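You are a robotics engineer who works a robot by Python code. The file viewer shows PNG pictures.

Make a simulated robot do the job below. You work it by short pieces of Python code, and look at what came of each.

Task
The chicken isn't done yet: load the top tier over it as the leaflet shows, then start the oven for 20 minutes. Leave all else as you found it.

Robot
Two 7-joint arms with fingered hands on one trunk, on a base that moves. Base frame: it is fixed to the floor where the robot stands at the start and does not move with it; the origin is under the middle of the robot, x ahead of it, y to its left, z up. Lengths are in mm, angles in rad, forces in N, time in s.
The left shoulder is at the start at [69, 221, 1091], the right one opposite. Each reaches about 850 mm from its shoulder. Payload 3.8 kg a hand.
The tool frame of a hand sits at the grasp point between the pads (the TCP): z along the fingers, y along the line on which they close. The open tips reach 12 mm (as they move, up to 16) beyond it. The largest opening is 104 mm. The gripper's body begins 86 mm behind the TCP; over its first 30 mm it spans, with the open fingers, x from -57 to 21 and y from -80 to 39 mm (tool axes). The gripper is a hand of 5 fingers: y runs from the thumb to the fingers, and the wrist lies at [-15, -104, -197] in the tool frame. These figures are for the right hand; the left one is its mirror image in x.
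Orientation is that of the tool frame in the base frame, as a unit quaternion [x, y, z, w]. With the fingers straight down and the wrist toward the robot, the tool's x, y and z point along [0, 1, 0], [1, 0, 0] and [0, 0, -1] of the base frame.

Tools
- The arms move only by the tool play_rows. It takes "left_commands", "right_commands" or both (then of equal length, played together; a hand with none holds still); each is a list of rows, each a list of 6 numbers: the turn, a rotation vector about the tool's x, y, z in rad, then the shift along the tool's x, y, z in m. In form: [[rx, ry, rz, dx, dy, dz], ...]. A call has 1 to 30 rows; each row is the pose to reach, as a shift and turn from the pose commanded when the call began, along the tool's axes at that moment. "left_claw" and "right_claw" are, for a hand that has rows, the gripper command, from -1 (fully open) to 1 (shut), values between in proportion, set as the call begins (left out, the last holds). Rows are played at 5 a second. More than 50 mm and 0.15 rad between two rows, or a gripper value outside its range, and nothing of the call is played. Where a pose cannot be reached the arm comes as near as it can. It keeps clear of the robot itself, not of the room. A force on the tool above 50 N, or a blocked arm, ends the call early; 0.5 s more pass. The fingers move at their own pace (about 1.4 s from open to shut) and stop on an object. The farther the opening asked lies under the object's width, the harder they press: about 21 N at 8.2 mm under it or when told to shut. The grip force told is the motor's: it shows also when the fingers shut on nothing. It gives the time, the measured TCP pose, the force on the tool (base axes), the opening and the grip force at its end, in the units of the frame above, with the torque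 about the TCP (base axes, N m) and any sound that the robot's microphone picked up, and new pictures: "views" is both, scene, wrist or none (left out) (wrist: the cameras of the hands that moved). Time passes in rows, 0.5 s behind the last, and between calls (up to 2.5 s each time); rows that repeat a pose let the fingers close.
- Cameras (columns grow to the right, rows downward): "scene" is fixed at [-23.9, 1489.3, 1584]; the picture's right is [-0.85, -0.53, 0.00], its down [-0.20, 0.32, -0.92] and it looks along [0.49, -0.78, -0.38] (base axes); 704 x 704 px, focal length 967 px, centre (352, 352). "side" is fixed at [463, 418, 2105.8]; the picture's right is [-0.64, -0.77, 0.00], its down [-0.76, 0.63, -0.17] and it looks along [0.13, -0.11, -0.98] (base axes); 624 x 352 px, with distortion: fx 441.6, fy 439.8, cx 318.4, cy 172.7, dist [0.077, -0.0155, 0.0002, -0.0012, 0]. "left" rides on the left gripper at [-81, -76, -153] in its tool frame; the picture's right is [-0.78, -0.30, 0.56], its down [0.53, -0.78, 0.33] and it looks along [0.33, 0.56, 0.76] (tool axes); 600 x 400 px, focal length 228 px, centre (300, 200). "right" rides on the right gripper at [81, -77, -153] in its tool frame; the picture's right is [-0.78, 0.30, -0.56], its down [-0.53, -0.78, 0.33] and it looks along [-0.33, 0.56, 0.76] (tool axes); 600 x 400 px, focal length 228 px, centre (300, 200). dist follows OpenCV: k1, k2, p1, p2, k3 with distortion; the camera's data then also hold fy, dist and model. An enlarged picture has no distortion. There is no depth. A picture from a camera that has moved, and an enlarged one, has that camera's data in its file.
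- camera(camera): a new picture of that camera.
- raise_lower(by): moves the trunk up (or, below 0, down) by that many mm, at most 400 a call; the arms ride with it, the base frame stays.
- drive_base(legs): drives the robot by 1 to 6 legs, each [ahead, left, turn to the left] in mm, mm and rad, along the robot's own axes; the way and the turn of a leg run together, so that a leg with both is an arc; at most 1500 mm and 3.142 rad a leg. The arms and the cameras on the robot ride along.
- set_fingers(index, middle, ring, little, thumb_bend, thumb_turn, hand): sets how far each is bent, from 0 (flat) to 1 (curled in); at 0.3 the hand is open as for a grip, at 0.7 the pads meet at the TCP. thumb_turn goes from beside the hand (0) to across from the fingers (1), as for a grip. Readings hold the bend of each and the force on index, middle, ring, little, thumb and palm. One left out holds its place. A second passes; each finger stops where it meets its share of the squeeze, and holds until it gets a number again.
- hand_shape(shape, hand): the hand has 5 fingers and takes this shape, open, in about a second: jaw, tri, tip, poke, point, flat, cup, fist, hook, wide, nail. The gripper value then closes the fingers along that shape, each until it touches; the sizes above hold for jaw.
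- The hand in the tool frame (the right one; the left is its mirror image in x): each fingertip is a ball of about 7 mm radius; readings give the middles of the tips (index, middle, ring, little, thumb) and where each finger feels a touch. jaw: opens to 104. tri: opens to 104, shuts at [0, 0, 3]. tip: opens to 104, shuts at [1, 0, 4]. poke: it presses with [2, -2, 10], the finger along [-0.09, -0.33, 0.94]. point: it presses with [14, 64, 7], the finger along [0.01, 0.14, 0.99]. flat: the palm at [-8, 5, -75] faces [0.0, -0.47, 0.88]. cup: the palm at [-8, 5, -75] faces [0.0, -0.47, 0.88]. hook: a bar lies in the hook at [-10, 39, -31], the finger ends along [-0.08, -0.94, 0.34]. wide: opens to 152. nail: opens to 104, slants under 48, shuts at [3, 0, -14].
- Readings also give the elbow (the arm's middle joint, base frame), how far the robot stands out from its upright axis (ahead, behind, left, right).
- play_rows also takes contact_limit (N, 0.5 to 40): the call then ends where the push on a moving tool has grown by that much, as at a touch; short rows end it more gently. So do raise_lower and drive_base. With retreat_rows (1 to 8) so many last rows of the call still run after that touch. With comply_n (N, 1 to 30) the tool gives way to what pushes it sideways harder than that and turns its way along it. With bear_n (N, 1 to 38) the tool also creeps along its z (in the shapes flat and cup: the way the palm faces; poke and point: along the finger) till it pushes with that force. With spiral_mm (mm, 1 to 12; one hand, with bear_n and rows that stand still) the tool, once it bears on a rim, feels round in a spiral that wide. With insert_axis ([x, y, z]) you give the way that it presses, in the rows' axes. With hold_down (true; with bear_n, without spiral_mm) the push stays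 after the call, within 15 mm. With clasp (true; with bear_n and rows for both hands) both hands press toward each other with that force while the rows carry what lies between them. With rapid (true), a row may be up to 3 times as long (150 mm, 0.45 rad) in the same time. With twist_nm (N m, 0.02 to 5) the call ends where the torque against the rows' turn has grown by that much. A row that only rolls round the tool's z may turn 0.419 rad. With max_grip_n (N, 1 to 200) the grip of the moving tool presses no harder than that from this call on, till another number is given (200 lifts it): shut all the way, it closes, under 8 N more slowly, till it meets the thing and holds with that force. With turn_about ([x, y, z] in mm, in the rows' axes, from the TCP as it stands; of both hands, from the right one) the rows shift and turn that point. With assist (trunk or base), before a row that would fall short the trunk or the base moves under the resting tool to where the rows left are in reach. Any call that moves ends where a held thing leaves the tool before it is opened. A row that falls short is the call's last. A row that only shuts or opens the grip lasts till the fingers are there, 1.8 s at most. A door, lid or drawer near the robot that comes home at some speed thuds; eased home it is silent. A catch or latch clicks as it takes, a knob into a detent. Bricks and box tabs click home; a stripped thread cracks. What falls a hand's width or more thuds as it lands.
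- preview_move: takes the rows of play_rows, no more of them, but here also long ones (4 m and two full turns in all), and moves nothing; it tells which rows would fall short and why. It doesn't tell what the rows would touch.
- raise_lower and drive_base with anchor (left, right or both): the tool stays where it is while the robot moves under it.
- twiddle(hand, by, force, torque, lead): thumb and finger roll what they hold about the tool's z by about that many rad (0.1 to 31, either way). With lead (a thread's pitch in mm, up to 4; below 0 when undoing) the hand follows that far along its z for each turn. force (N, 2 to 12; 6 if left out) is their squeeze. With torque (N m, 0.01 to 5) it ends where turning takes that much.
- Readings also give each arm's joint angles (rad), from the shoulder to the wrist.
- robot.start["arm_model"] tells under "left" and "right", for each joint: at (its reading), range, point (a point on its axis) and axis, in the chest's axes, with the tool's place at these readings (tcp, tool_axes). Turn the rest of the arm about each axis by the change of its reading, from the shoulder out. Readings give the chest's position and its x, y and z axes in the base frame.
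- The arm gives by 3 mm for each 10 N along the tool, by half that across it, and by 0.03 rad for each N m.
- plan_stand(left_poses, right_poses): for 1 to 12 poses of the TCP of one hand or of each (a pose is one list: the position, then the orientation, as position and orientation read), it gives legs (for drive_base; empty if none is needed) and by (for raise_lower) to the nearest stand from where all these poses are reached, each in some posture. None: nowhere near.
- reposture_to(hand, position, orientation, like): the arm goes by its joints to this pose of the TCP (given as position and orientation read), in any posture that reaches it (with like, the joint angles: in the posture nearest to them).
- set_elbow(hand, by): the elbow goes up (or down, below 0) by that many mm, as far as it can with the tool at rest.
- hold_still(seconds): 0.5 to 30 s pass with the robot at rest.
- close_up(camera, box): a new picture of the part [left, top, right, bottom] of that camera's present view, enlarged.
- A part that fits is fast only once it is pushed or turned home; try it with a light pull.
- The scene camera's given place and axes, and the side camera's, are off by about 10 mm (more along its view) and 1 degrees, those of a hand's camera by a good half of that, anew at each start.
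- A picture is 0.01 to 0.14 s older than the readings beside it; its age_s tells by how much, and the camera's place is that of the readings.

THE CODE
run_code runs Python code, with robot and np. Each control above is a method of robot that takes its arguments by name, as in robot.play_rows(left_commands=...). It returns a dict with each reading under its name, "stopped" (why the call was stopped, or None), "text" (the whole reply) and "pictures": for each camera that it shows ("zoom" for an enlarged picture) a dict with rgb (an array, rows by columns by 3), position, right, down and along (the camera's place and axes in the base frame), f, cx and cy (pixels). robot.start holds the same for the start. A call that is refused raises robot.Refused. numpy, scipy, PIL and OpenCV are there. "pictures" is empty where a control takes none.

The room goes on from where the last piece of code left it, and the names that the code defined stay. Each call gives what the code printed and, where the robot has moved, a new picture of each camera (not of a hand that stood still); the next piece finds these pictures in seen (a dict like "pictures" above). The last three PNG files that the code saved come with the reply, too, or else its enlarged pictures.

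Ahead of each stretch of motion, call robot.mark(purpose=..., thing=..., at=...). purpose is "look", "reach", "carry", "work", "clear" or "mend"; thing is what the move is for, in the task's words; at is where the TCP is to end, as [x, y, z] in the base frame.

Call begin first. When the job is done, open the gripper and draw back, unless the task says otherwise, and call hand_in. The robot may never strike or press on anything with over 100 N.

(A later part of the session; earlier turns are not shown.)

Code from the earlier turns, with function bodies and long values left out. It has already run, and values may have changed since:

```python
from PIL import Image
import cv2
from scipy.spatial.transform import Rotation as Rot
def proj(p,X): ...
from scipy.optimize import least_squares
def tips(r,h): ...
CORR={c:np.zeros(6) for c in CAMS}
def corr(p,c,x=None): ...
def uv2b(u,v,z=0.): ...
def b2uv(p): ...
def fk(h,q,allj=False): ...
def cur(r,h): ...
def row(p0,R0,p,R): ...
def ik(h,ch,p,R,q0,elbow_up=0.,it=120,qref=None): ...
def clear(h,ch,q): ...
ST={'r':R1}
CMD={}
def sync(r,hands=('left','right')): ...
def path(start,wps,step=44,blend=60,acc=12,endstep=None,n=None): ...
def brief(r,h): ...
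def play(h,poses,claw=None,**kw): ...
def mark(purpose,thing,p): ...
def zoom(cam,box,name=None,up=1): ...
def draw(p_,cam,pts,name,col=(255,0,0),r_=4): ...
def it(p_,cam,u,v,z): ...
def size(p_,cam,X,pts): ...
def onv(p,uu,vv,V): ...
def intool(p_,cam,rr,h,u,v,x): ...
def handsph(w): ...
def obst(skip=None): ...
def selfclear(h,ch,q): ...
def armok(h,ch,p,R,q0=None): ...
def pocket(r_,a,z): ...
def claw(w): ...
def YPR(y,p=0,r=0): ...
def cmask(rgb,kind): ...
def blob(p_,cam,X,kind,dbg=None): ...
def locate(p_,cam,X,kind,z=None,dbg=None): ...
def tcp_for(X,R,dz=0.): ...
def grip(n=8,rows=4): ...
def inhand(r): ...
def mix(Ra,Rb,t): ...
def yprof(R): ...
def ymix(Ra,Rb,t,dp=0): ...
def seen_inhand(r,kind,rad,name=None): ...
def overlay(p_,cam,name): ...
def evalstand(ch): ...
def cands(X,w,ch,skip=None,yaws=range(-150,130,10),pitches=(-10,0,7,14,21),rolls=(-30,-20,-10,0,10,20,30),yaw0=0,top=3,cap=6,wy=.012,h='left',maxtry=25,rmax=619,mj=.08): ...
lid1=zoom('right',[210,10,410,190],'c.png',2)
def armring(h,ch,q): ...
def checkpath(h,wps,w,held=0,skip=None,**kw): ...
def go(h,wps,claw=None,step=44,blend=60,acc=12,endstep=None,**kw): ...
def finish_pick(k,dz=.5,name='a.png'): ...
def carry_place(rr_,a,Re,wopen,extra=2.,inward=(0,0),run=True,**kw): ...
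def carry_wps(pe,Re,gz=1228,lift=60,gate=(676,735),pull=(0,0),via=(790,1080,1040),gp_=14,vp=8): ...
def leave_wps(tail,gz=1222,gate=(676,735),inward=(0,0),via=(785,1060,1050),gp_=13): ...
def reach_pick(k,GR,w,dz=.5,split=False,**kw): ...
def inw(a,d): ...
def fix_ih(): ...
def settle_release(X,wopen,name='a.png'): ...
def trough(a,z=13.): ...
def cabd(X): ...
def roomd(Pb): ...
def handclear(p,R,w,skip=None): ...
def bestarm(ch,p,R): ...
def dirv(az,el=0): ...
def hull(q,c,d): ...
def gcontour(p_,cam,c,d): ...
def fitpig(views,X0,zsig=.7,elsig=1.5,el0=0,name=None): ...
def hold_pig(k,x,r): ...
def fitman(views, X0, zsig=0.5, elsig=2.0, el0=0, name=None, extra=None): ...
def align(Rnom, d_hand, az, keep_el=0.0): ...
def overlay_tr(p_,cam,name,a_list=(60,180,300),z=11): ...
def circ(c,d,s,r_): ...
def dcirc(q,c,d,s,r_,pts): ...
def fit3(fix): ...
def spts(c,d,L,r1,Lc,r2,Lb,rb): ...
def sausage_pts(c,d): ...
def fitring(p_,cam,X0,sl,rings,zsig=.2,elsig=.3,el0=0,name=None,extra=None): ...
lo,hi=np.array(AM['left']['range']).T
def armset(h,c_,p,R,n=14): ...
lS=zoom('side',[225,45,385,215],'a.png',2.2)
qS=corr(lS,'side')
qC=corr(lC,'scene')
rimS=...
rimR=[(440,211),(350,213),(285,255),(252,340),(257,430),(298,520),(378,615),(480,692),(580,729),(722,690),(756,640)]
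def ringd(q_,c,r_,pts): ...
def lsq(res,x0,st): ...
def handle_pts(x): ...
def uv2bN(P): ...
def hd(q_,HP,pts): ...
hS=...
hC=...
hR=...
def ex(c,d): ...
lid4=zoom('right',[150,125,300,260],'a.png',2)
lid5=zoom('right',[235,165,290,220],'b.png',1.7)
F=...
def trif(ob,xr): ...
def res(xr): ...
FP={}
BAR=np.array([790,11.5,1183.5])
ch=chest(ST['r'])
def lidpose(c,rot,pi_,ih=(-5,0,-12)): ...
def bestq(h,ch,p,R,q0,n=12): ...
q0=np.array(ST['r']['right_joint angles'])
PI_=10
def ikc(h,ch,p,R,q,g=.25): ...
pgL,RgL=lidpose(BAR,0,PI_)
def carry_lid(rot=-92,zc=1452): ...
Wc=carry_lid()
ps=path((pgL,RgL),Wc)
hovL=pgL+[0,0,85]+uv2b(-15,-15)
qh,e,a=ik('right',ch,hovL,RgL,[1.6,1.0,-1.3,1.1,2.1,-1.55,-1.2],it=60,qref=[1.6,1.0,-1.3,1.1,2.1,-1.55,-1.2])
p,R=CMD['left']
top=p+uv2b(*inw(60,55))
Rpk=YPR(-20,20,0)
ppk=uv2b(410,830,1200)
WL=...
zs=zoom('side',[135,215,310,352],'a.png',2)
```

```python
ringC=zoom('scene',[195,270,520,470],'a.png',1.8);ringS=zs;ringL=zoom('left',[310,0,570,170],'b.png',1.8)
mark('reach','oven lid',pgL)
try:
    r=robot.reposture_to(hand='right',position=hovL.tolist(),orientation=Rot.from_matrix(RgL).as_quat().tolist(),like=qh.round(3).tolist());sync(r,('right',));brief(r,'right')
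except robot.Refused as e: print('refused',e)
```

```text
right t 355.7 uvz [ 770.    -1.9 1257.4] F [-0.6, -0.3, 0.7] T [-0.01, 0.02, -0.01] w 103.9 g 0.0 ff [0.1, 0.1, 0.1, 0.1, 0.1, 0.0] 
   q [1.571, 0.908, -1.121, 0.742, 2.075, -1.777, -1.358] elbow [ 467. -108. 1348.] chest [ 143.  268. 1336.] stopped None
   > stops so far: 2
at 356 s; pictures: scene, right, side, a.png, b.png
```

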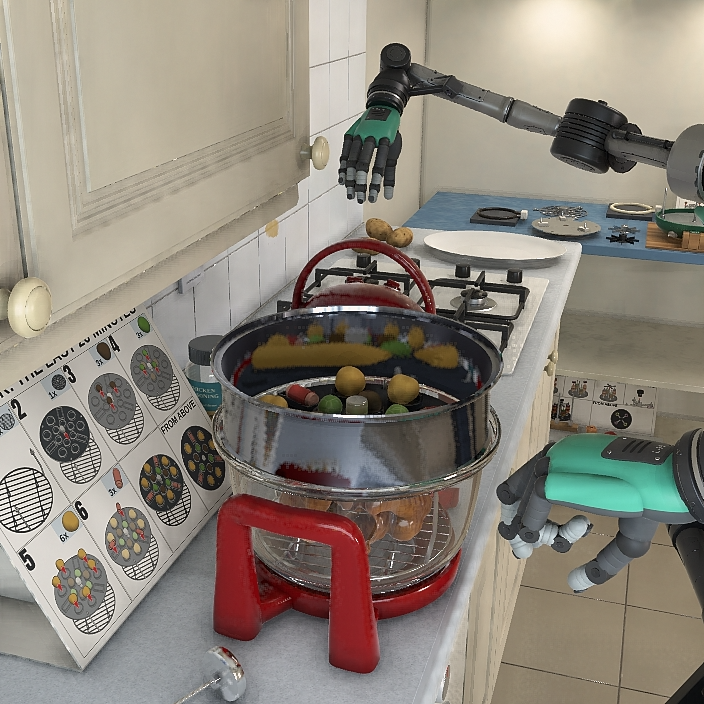

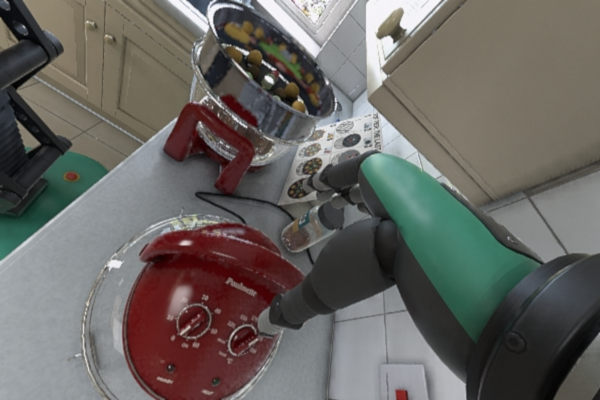

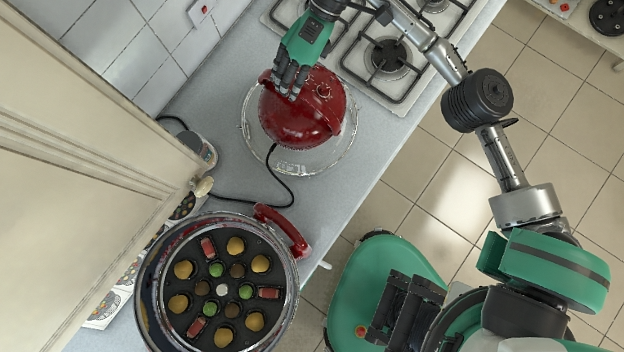

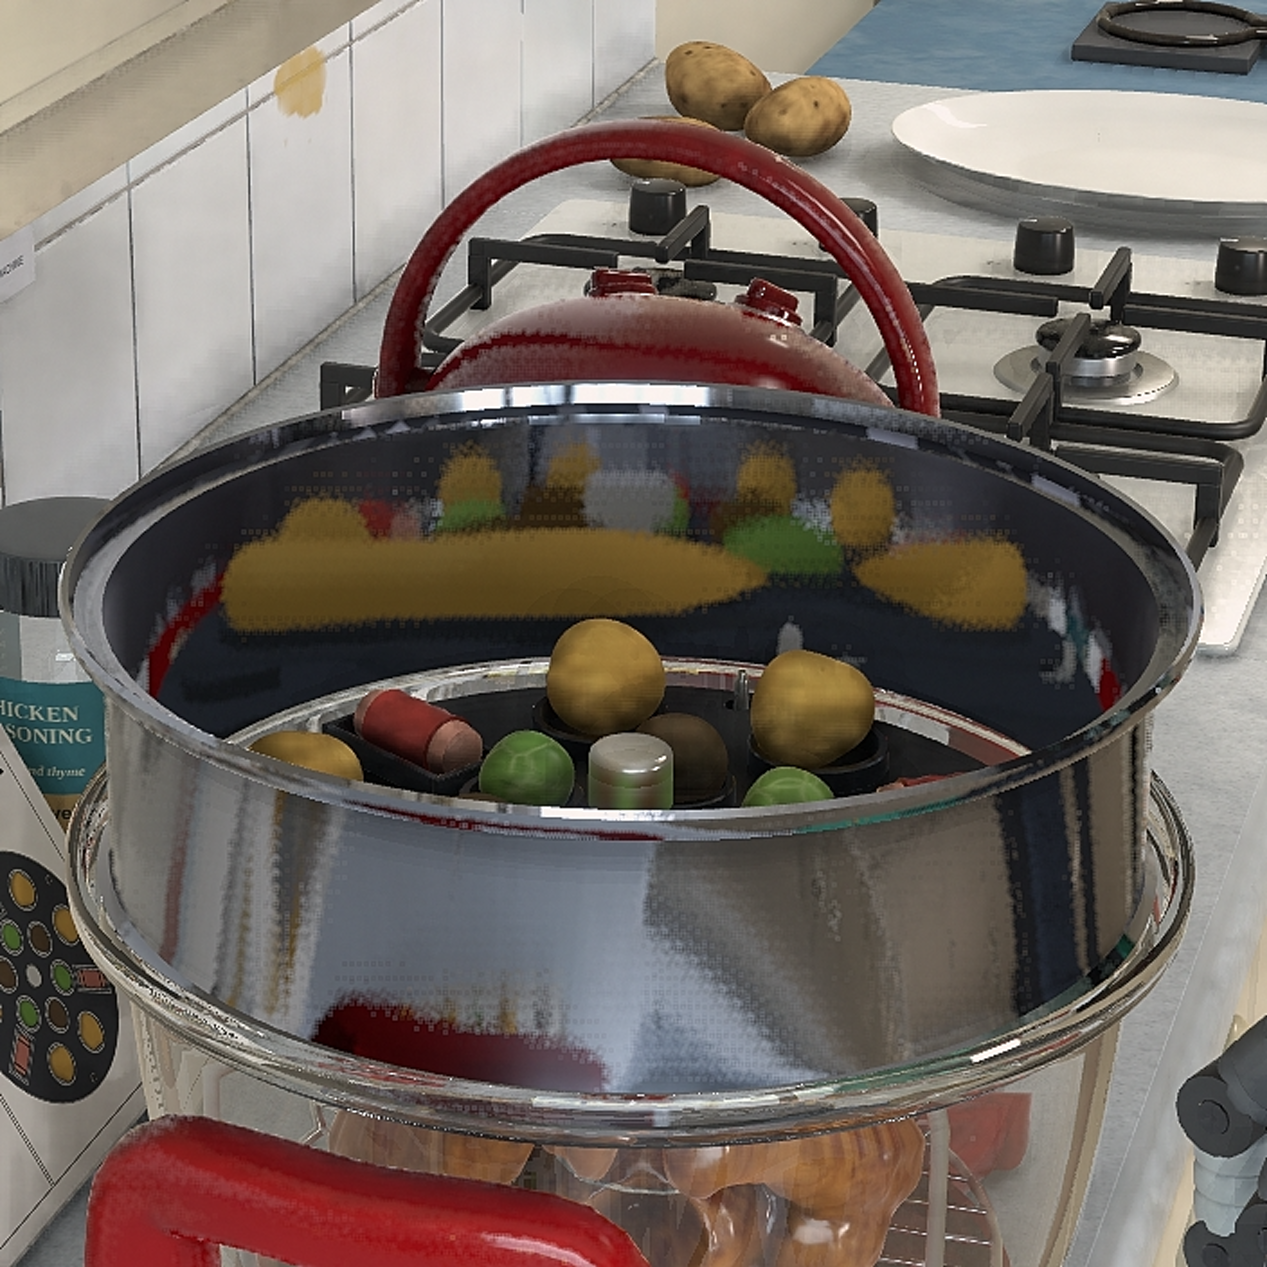

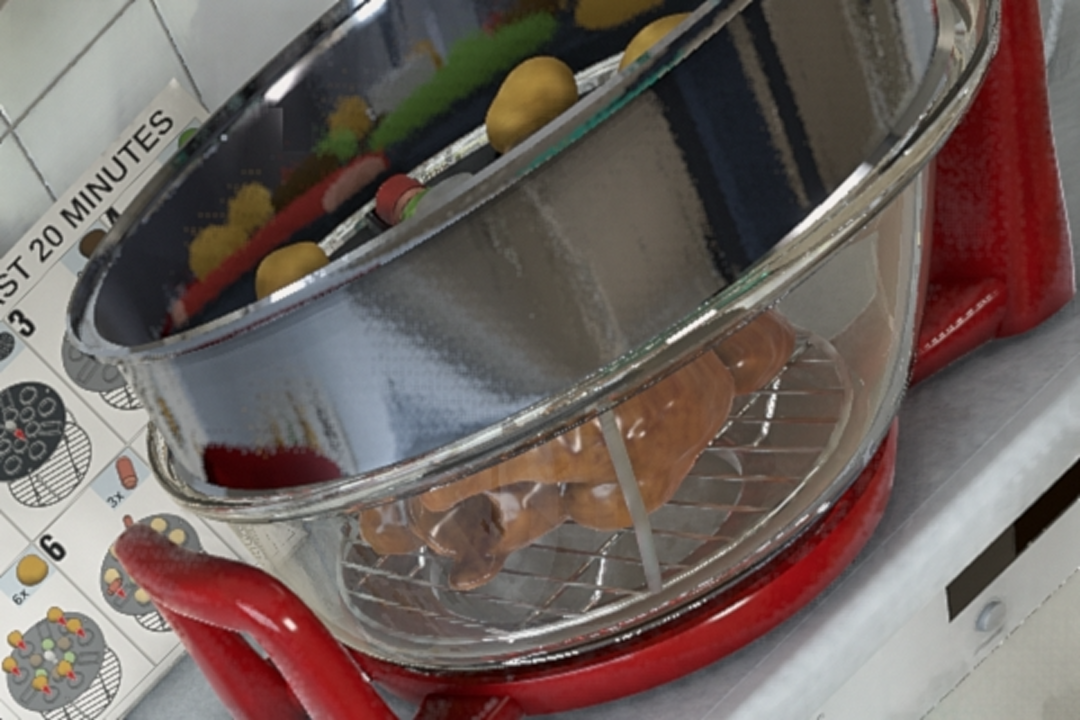

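```python
h1=zoom('right',[70,200,320,400],'a.png',2);h2=zoom('right',[155,285,275,400],'b.png',2)
hC2=zoom('scene',[285,125,445,305],None,1.5);q_=corr(hC2,'scene');im=hC2['rgb'].copy()
for t in tips(ST['r'],'right'): cv2.circle(im,tuple(proj(q_,t).round().astype(int)),int(7*q_['f']/np.linalg.norm(t-q_['position'])),(0,255,255),1)
HP=handle_pts([790,11.5,1053.4,0,114.6,130.1,0,28,14]);
for P in proj(q_,uv2bN(HP[::3].reshape(-1,3))): cv2.circle(im,tuple(P.round().astype(int)),1,(255,255,0),-1)
Image.fromarray(im).save('c.png')
```

```text
at 356 s; pictures: a.png, b.png, c.png
```

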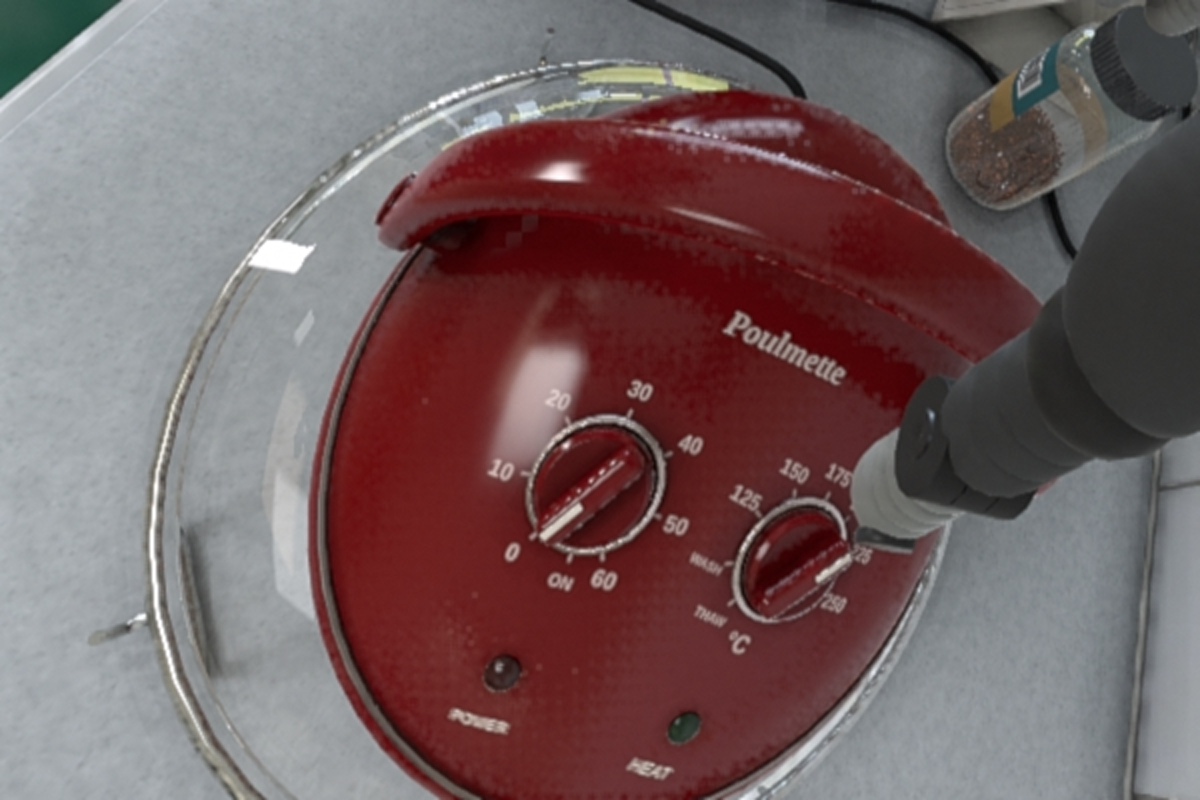

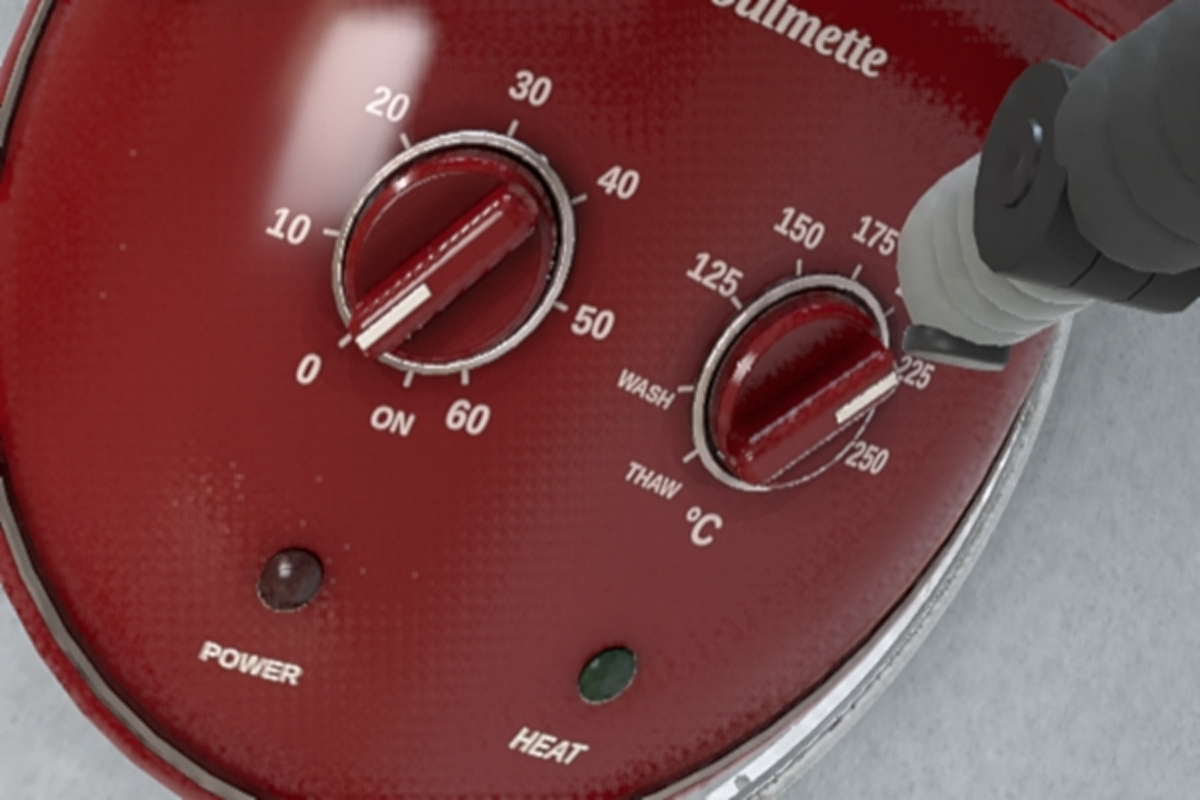

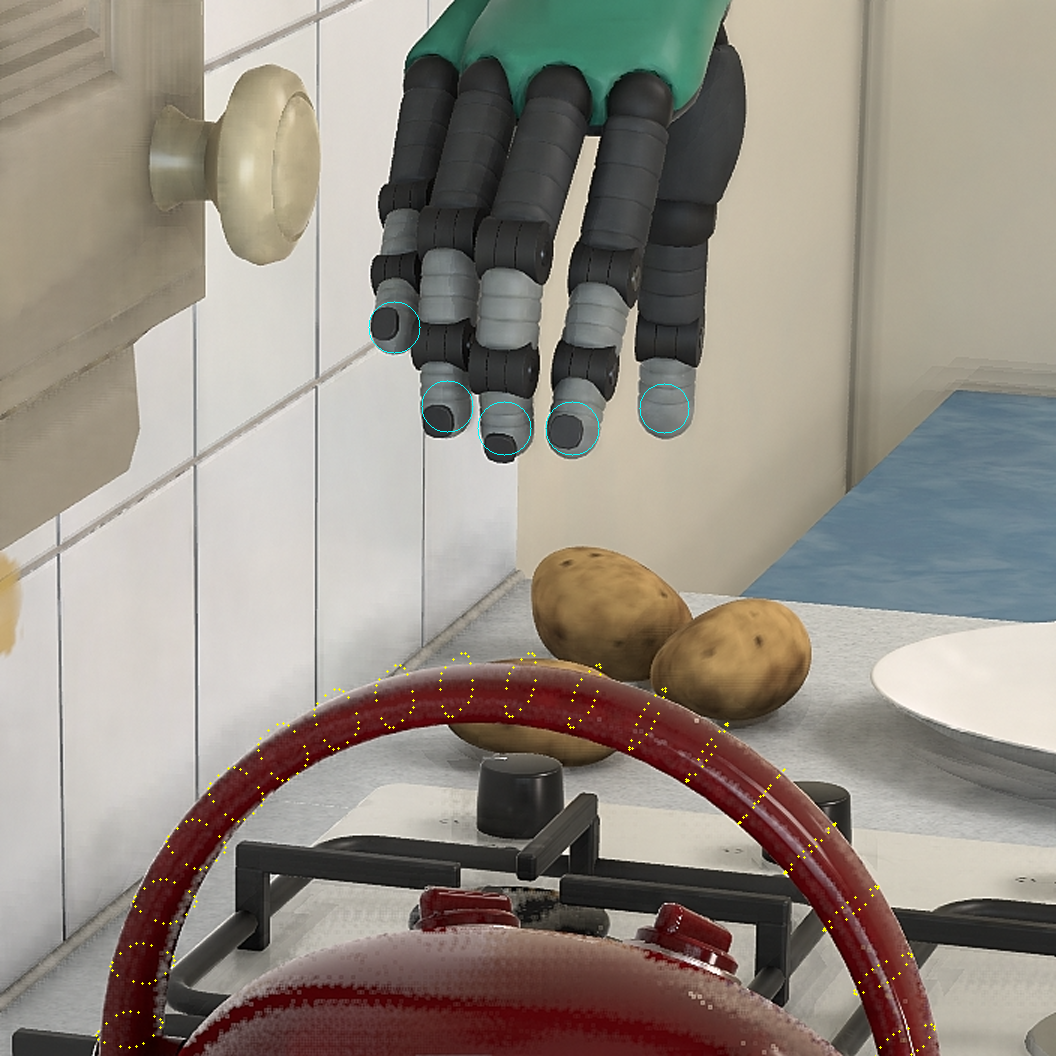

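```python
add={'t10':(331,232),'t20':(405,141),'t30':(513,129),'t40':(579,199),'t50':(561,307),'t60':(465,377),'power':(290,579),'heat':(607,674),'tmark':(393,317),'Tmark':(867,398),'T125':(736,301),'Twash':(686,389)}
for k,v in add.items():
    if not any(o[0] is h2 for o in F[k]): F[k].append((h2,'right',*v))
F['t0']=[(lid5,'right',451,544),(h2,'right',344,343)];F['pinA']=[(lS,'side',705,597),(lid4,'right',200,371),(h1,'right',550,31)]
F['cap']=[(lS,'side',845,391),(lid1,'right',643,528),(lid4,'right',493,527),(h1,'right',392,200)]
def res(xr):
    o=[]
    for k,ob in F.items():
        X_,_=trif(ob,xr)
        for p_,c,u,v in ob:
            q_=corr(p_,c,xr if c=='right' else None);o+=list((proj(q_,X_)-[u,v])*np.linalg.norm(X_-q_['position'])/q_['f']/(.7 if len(k)<4 and k[0]=='t' else 1.2))
    return o+list(xr[:3]/.01)+list(xr[3:]/4)
s=least_squares(res,np.zeros(6),x_scale=[.01]*3+[4]*3,loss='soft_l1');print(s.x.round(4),s.cost);XR=s.x
for k,ob in F.items():
    X_,e=trif(ob,XR);FP[k]=b2uv(X_);print(k,FP[k].round(1),e.round(1))
T=np.array([FP['t%d'%i] for i in range(0,70,10)]);c=T.mean(0);n=np.linalg.svd(T-c)[2][2];n*=np.sign(n[2]);e1=T[0]-c;e1-=n*(e1@n);e1/=np.linalg.norm(e1);e2=np.cross(e1,n)
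xy=np.c_[(T-c)@e1,(T-c)@e2];sol=np.linalg.lstsq(np.c_[2*xy,np.ones(7)],(xy**2).sum(1),rcond=None)[0];DC=c+e1*sol[0]+e2*sol[1];DN=n
e1=T[0]-DC;e1-=n*(e1@n);e1/=np.linalg.norm(e1);e2=np.cross(e1,n);print('dial',DC.round(1),DN.round(3),np.degrees(np.arccos(n[2])).round(1),'r',np.linalg.norm(T-DC,axis=1).round(1),'ang',np.degrees(np.unwrap(np.arctan2((T-DC)@e2,(T-DC)@e1))).round(1),'e0',e1.round(3))
m=FP['tmark']-DC;print('mark',round(m@e1,1),round(m@e2,1),round(m@n,1));DE0=e1
```

```text
[-0.004  0.003 -0.005 -0.907  1.431  6.295] 16.152914185057586
cap [ 668.7    9.3 1060.2] [3.4 2.9 1.4 0.9]
cord [ 789.   117.4 1011.7] [1.4 3.2 3.2]
sleeve [ 789.8  138.4 1002.6] [0.  0.3 0.3]
power [ 762.   -89.9 1061.9] [0.2 0.2 0.1 0.1]
heat [ 816.3  -90.  1062.1] [0.2 0.1 0.2]
pinA [672.3 131.9 975.6] [0.5 0.9 0.6]
pinB [910.3 131.7 973.5] [0.7 0.1 0.7]
pinC [ 908.4 -105.5  976. ] [0.6 0.6]
tmark [ 751.4  -58.9 1096.7] [0.1 0.2 0.1]
t20 [ 742.3  -35.2 1088.6] [0.1 0.1 0. ]
t10 [ 739.7  -49.2 1081. ] [0.1 0.1 0.1]
t30 [ 755.7  -29.3 1095.2] [0.2 0.1 0.2]
t40 [ 770.8  -35.1 1095.4] [0. 0. 0.]
t50 [ 777.1  -49.  1089.1] [0.3 0.2 0.1]
t60 [ 768.7  -61.3 1082.6] [0.1 0.1 0.1]
Tmark [ 828.7  -47.9 1101.6] [0.3 0.3 0.2]
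T125 [ 803.6  -40.2 1093.5] [0.3 0.3 0.2]
Twash [ 803.1  -53.3 1086.4] [0.1 0.2 0.3]
t0 [ 750.4  -61.4 1077.4] [0.3 0.3]
dial [ 757.9  -46.3 1086.8] [-0.203 -0.437  0.876] 28.8 r [19.3 19.3 19.2 19.1 19.1 19.5 18.9] ang [ -0.   51.1 100.6 150.2 200.  250.5 300.2] e0 [-0.389 -0.785 -0.482]
mark 7.6 0.4 15.5
at 356 s; pictures: none, as the robot has not moved
```

```python
CORR['right']=XR
qR=corr(lid1,'right');q4=corr(lid4,'right');qh1=corr(h1,'right')
rim4=[(560,104),(450,113),(350,160),(275,240),(234,340),(230,430),(255,530),(320,625),(420,697),(530,740),(620,750),(720,737),(820,685),(880,610)]
rimh=[(620,60),(520,70),(420,108),(330,165),(250,250),(185,355),(152,470),(146,570),(160,680),(200,760)]
s=lsq(lambda x:ringd(qS,x[:3],x[3],rimS)+ringd(qR,x[:3],x[3],rimR)+ringd(q4,x[:3],x[3],rim4)+ringd(qh1,x[:3],x[3],rimh),[789,12,975,158],[.3]*4);print('rim',s.x.round(1),np.round(s.fun,1));G=s.x
h4=[(485,480),(560,400),(640,320),(720,237),(800,163),(885,99),(932,145),(862,218),(780,300),(690,392),(610,470),(540,540)]
hh=[(440,153),(500,126),(570,118),(700,131),(830,173),(950,228),(1040,300),(470,219),(600,220),(750,255),(880,308),(975,360)]
def res(x):
    HP=handle_pts(x);return hd(qS,HP,hS)+hd(qC,HP,hC)+hd(qR,HP,hR)+hd(q4,HP,h4)+hd(qh1,HP,hh)+[(x[2]-1058)/3,x[6]/20]
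s=lsq(res,[789,11,1055,0,115,126,0,30,14],[.4]*9);print('handle',s.x.round(1),np.round(s.fun,1));HX=s.x
qrc=corr(ringC,'scene');qrs=corr(ringS,'side')
oC=[(59,600),(75,555),(135,485),(250,428),(400,395),(600,381),(800,396),(980,432),(1110,487),(1185,555),(1203,615)];oS=[(173,400),(180,330),(215,235),(290,125),(380,55),(480,8),(185,500),(225,600),(285,690),(1015,370),(1000,265),(960,170),(880,65),(1005,470),(960,590),(890,685)]
s=lsq(lambda x:ringd(qrc,x[:3],x[3],oC)+ringd(qrs,x[:3],x[3],oS[:9]),[665,461,1180,166],[.3]*4);print('ring',s.x.round(1),np.round(s.fun,1));RG=s.x
```

```text
rim [791.4  13.6 959.7 158.4] [ 0.3  1.2  1.1 -0.5 -0.7 -3.4 -2.9 -3.2 -6.2 -4.8 -1.8 -1.4 -0.7  0.3 -3.9 -0.9  2.1  1.8 -2.1 -1.6  0.9  1.1  1.   0.  -4.6  0.2  0.8  2.6  4.1  3.1  1.6
 -1.2 -1.6  0.8  0.4  0.1 -1.5 -2.2 -0.1  0.3 -0.   0.7  0.1  1.4  0.9  2.4  3.  -0.2  0.5]
handle [ 789.7    9.5 1060.4   -0.2  114.2  117.6    0.1   26.7   12.7] [ 0.7 -0.2  0.5 -1.  -0.4  1.4  3.1  3.9  1.2 -2.6 -0.   1.9  1.   0.1  0.1 -0.6 -0.9 -1.3 -1.4 -2.6 -2.  -2.4 -1.3 -2.5 -2.2 -1.   0.9 -0.4  1.5  0.4  1.5
  2.5  2.5  1.8  1.5  1.  -1.1  0.4 -0.2  0.   1.2  4.1  3.2  0.7  0.1 -0.2 -0.5  1.4 -0.  -3.  -2.1 -0.   0.8 -0.8 -0.5  0.   0.5 -0.8 -0.7  0.7  0.9 -0.2
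 -0.4 -1.1 -0.6 -0.6  0.9  0.5  0.1 -0.5  0.4 -0.5  0.2 -1.3 -0.8 -0.5 -0.8  0.4  0.8  0. ]
ring [ 666.8  459.6 1182.5  162.5] [-1.8  0.5 -0.8 -1.7 -0.9 -0.2  1.   0.6  0.4 -0.2 -2.2 -2.1 -2.8 -1.2 -0.1  2.3  2.6 -0.   2.8  2.7]
at 356 s; pictures: none, as the robot has not moved
```

```python
BAR=np.array([789.7,10.5,1179]);pgL,RgL=lidpose(BAR,0,PI_)
def carry_lid(rot=-92,zc=1467):
    return [(*lidpose(BAR+[0,0,75],0,PI_),40),(*lidpose((730,45,1400),rot*.45,PI_),90),(*lidpose((635,250,zc),rot*.92,PI_),110),(*lidpose((652,461,zc),rot,PI_),30),(*lidpose((665,461,1418),rot,PI_),)]
ps=[(pgL,RgL)]+path((pgL,RgL),carry_lid(),step=48,acc=30)+[lidpose((665,461,1396),-92,PI_)];p0,R0=CMD['right'];print(len(ps))
print(robot.preview_move(right_commands=[row(p0,R0,*x_) for x_ in ps[:30]])['text'].split('\n')[0])
r=go('right',[(pgL+[0,0,45],RgL,25),(pgL,RgL)],claw=claw(62),step=25,acc=7,endstep=4)
p,R=cur(r,'right');print('bar in tool',(R.T@(uv2b(*BAR)-p)).round(1))
zoom('right',[150,130,450,350],'a.png',1.6);zoom('scene',[305,185,425,305],'b.png',1.2)
```

```text
21
every row is in reach
right t 357.8 uvz [ 786.3   13.8 1166.7] F [0.4, -0.4, -0.2] T [-0.01, 0.02, 0.02] w 61.8 g 0.1 ff [0.0, 0.0, 0.0, 0.0, 0.1, 0.0] 
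   q [1.417, 0.876, -1.157, 0.723, 2.105, -1.634, -1.478] elbow [ 472.  -99. 1313.] chest [ 143.  268. 1336.] stopped None
   > right joints allow a turn about the tool's z of: [3.84, -0.175]
   > stops so far: 2
bar in tool [ -3.5  -1.2 -12.7]
at 358 s; pictures: scene, right, side, a.png, b.png
```

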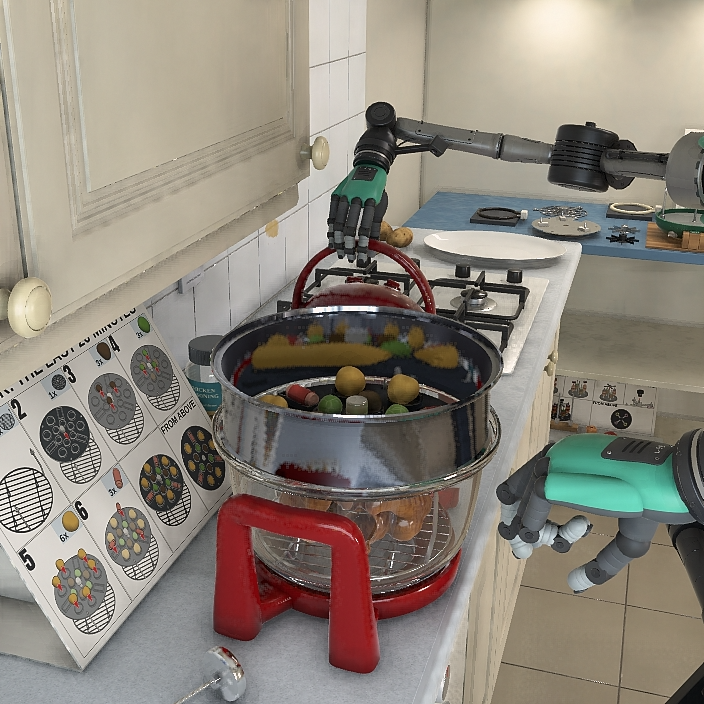

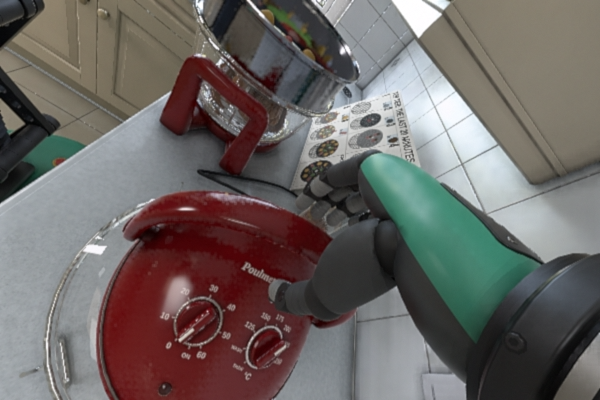

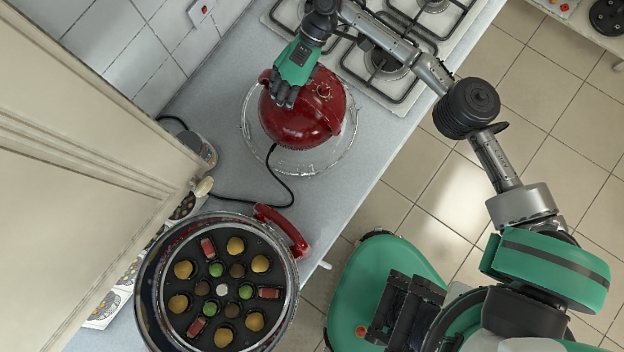

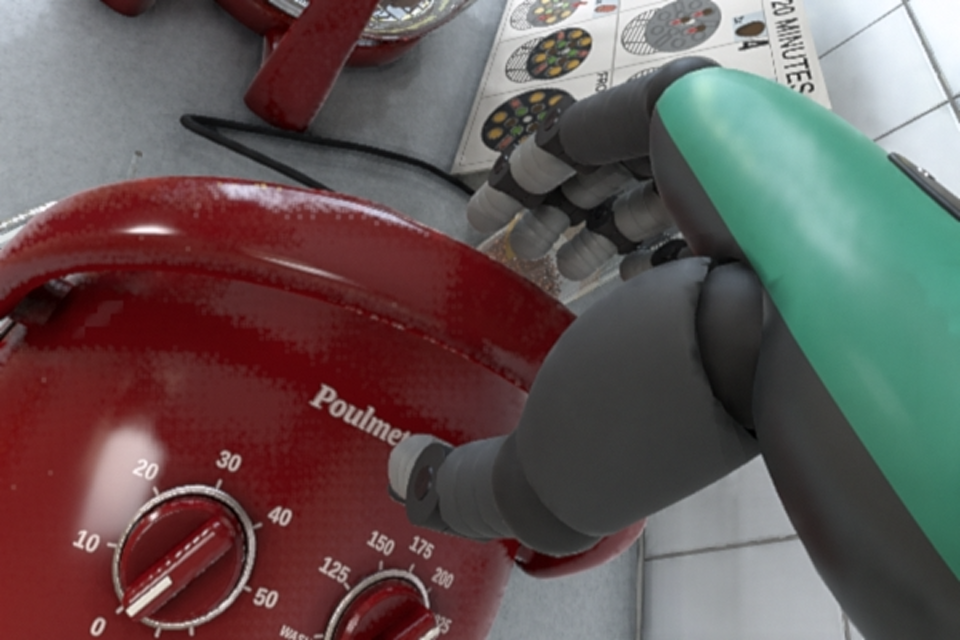

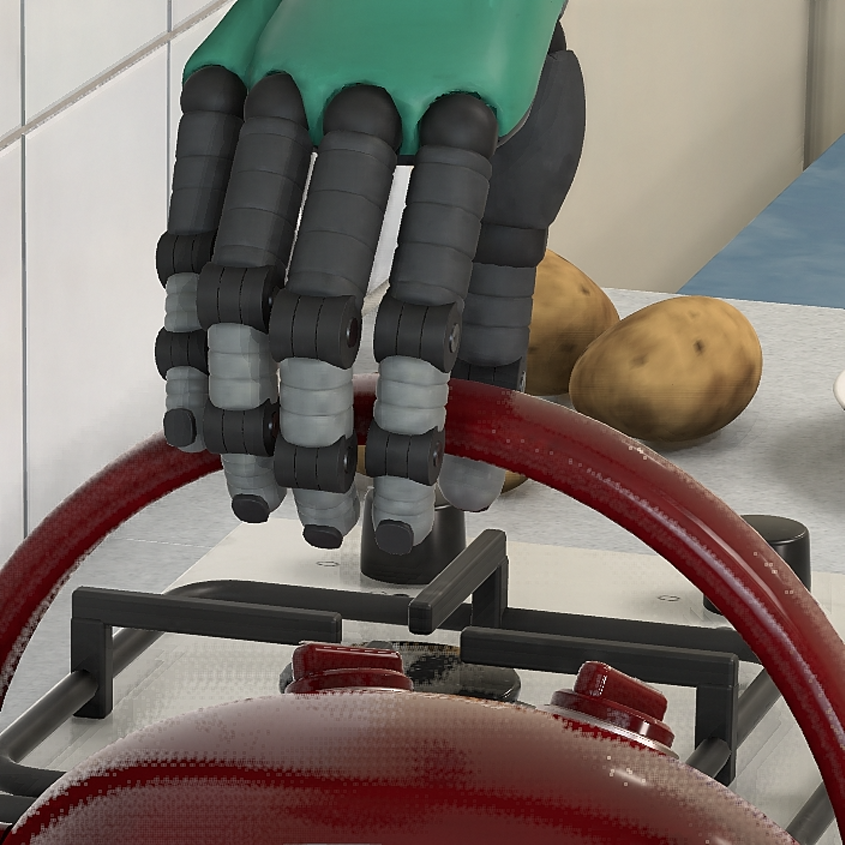

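```python
p0,R0=CMD['right'];d_=uv2b(-.5,-.5,-4)
r=play('right',[(p0+d_*f,R0) for f in(.5,1,1,1,1,1)],claw=1);print(r['right_bend'],r['right_fingertips'],r['right_mean force'])
zoom('right',[150,130,450,350],'a.png',1.6);zoom('scene',[305,185,425,305],'b.png',1.2)
```

```text
right t 359.4 uvz [ 784.    12.8 1162.2] F [-0.8, 0.3, 0.3] T [0.01, 0.07, 0.03] w 20.8 g 0.1 ff [0.0, 0.0, 0.0, 0.0, 0.0, 0.0] 
   q [1.405, 0.881, -1.154, 0.73, 2.107, -1.628, -1.484] elbow [ 470. -101. 1315.] chest [ 143.  268. 1336.] stopped None
   > right joints allow a turn about the tool's z of: [3.84, -0.175]
   > stops so far: 2
[0.64, 0.63, 0.63, 0.58, 0.6, 1.0] [[5.5, 15.0, 3.7], [-11.9, 15.8, 3.3], [-27.6, 15.8, -0.9], [-43.0, 25.8, -12.2], [-0.7, -21.0, 3.1]] [0.02, -0.16, 0.12]
at 360 s; pictures: scene, right, side, a.png, b.png
```

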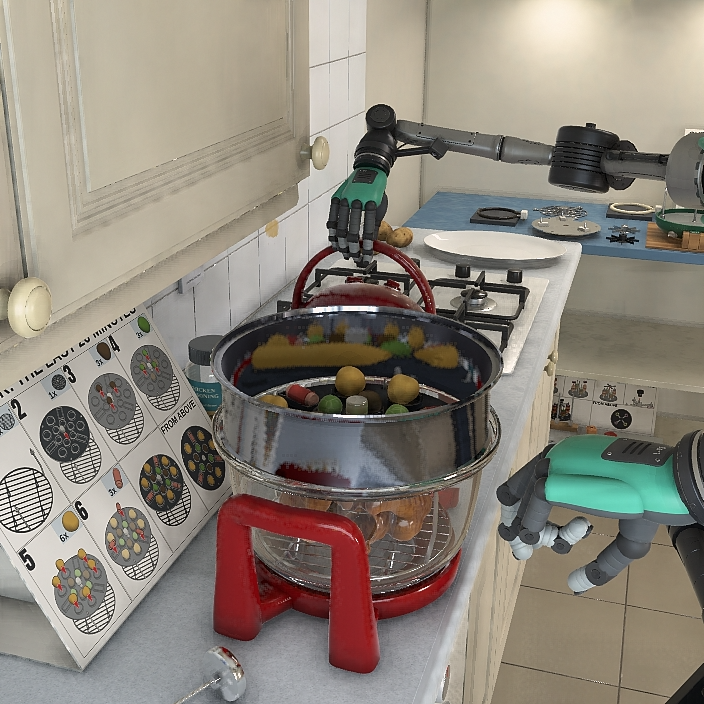

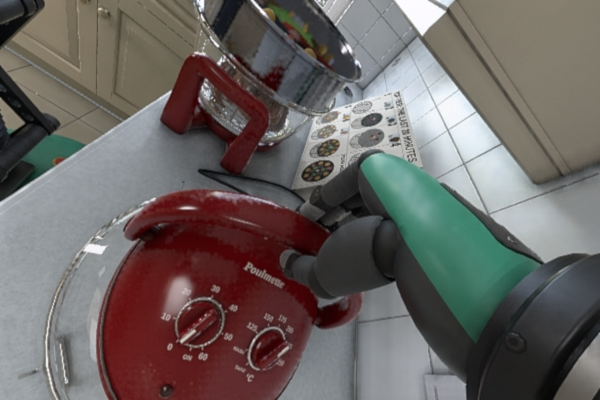

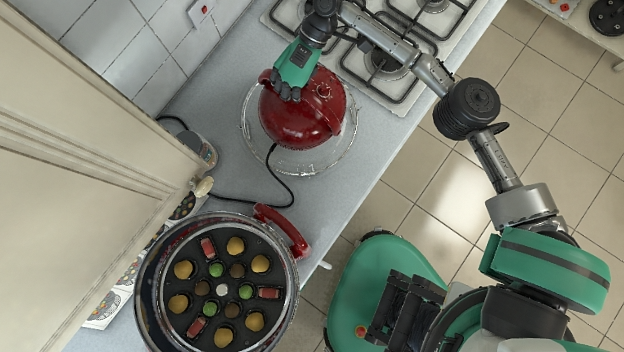

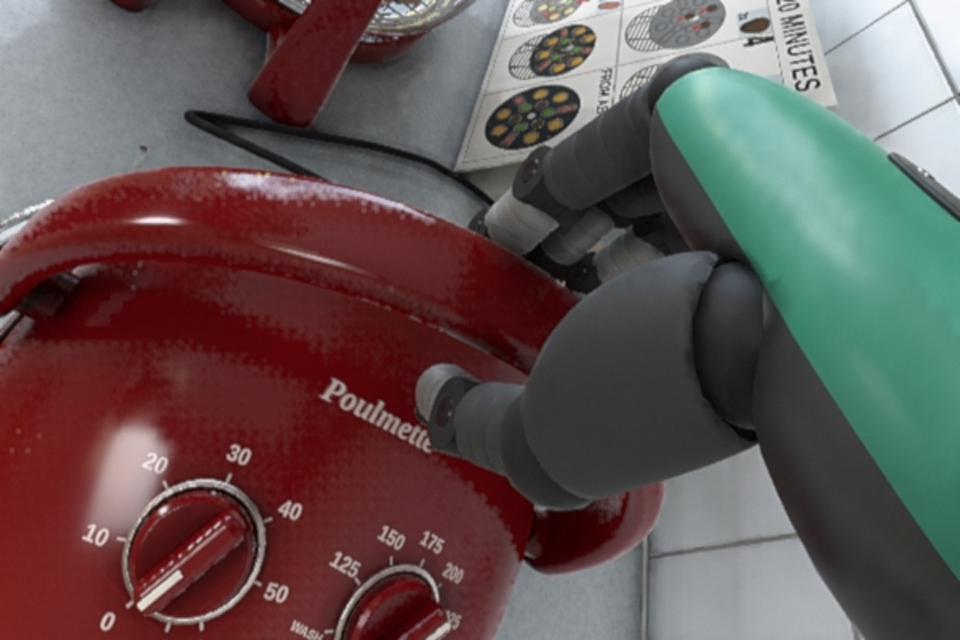

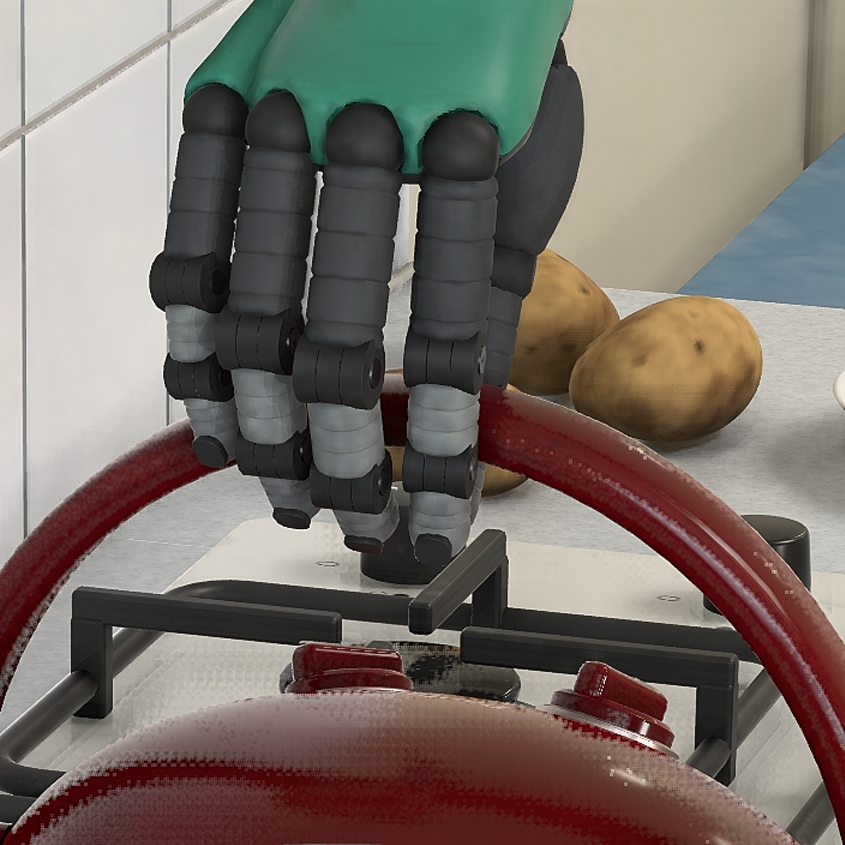

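```python
r=play('right',[CMD['right']]*2,claw=1);print(r['right_bend'],r['right_fingertips'],r['right_mean force'])
zoom('right',[150,130,450,350],'a.png',1.6)
```

```text
right t 360.7 uvz [ 783.5   14.9 1160. ] F [-3.7, 2.8, -0.5] T [0.1, -0.13, 0.42] w 6.4 g 20.9 ff [18.4, 0.1, 2.9, 6.1, 24.4, 0.0] 
   q [1.401, 0.881, -1.154, 0.73, 2.11, -1.63, -1.494] elbow [ 472. -105. 1313.] chest [ 144.  269. 1337.] stopped None
   > right joints allow a turn about the tool's z of: [3.84, -0.175]
   > stops so far: 2
[0.7, 0.72, 0.71, 0.65, 0.65, 1.0] [[1.0, 7.3, 3.2], [-10.9, 0.8, 0.5], [-26.5, 5.2, -0.2], [-45.4, 14.8, -11.6], [-0.8, -9.9, 0.5]] [-1.72, 2.31, 0.32]
at 361 s; pictures: scene, side, a.png
```

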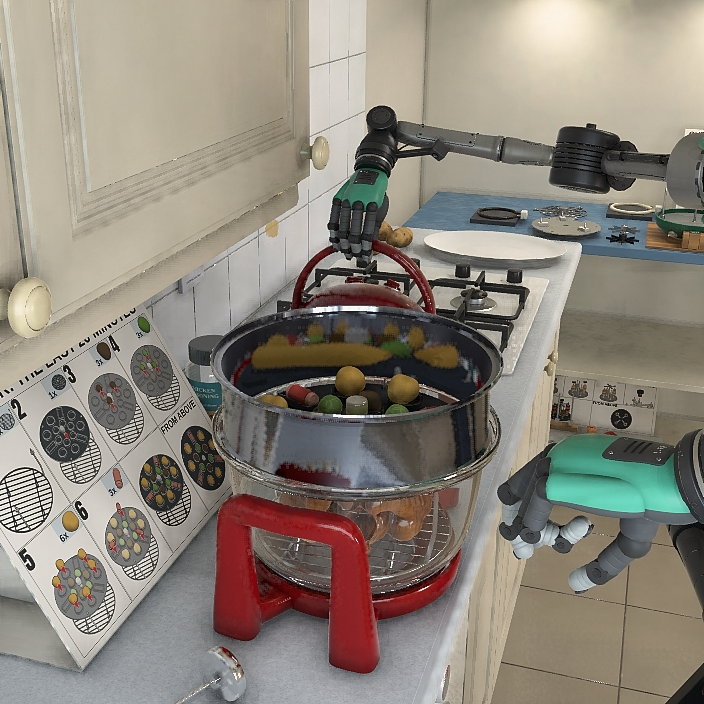

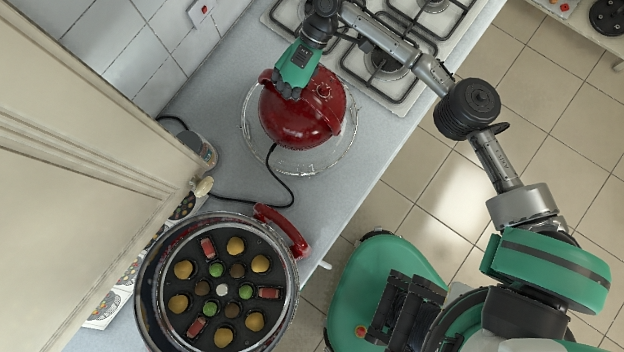

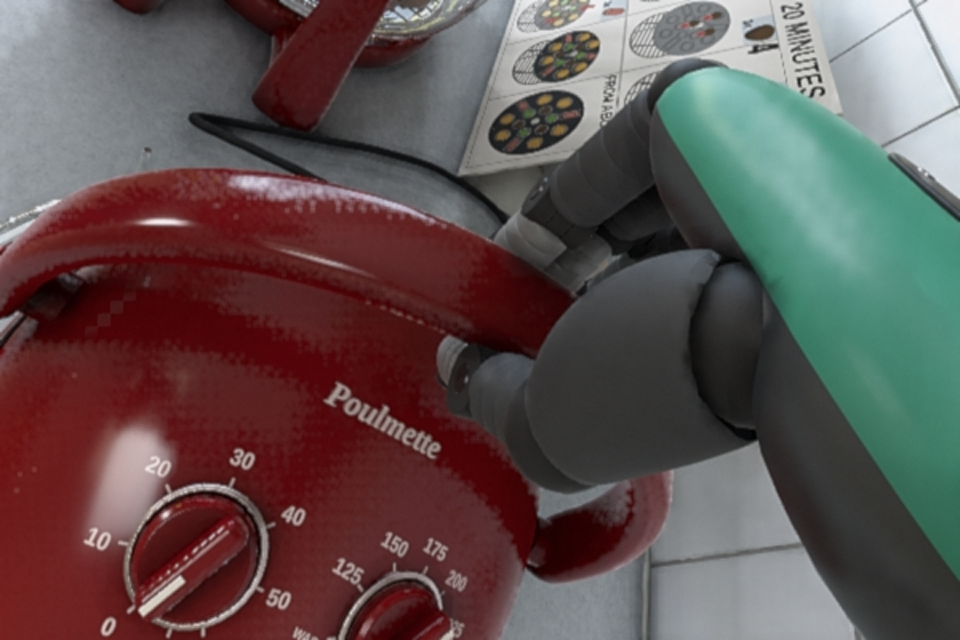

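```python
p0,R0=CMD['right'];mark('carry','oven lid',lidpose((665,461,1400),-92,PI_)[0])
r=play('right',[(p0+[0,0,z],R0) for z in(2,6,12,20,30,42,54,63,68,70)]);print(r['right_bend'],r['right_fingertips'])
hL=zoom('right',[150,130,450,350],'a.png',1.6);hC3=zoom('scene',[275,160,455,340],'b.png',1.5);hS3=zoom('side',[190,45,385,235],'c.png',2)
```

```text
right t 363.8 uvz [ 784.3   13.4 1230.5] F [-1.0, 0.2, -22.6] T [0.11, 0.1, -0.04] w 5.6 g 21.5 ff [16.4, 0.9, 5.5, 1.5, 24.8, 0.0] 
   q [1.527, 0.864, -1.112, 0.716, 2.059, -1.731, -1.388] elbow [ 475.  -96. 1338.] chest [ 147.  267. 1337.] stopped None
   > right joints allow a turn about the tool's z of: [3.665, -0.175]
   > stops so far: 2
[0.69, 0.72, 0.7, 0.67, 0.66, 1.0] [[6.1, 7.8, 3.3], [-10.9, 0.8, 0.5], [-27.4, 5.9, 0.4], [-43.7, 13.8, -12.6], [2.3, -9.7, 1.3]]
at 364 s; pictures: scene, right, left, side, a.png, b.png, c.png
```

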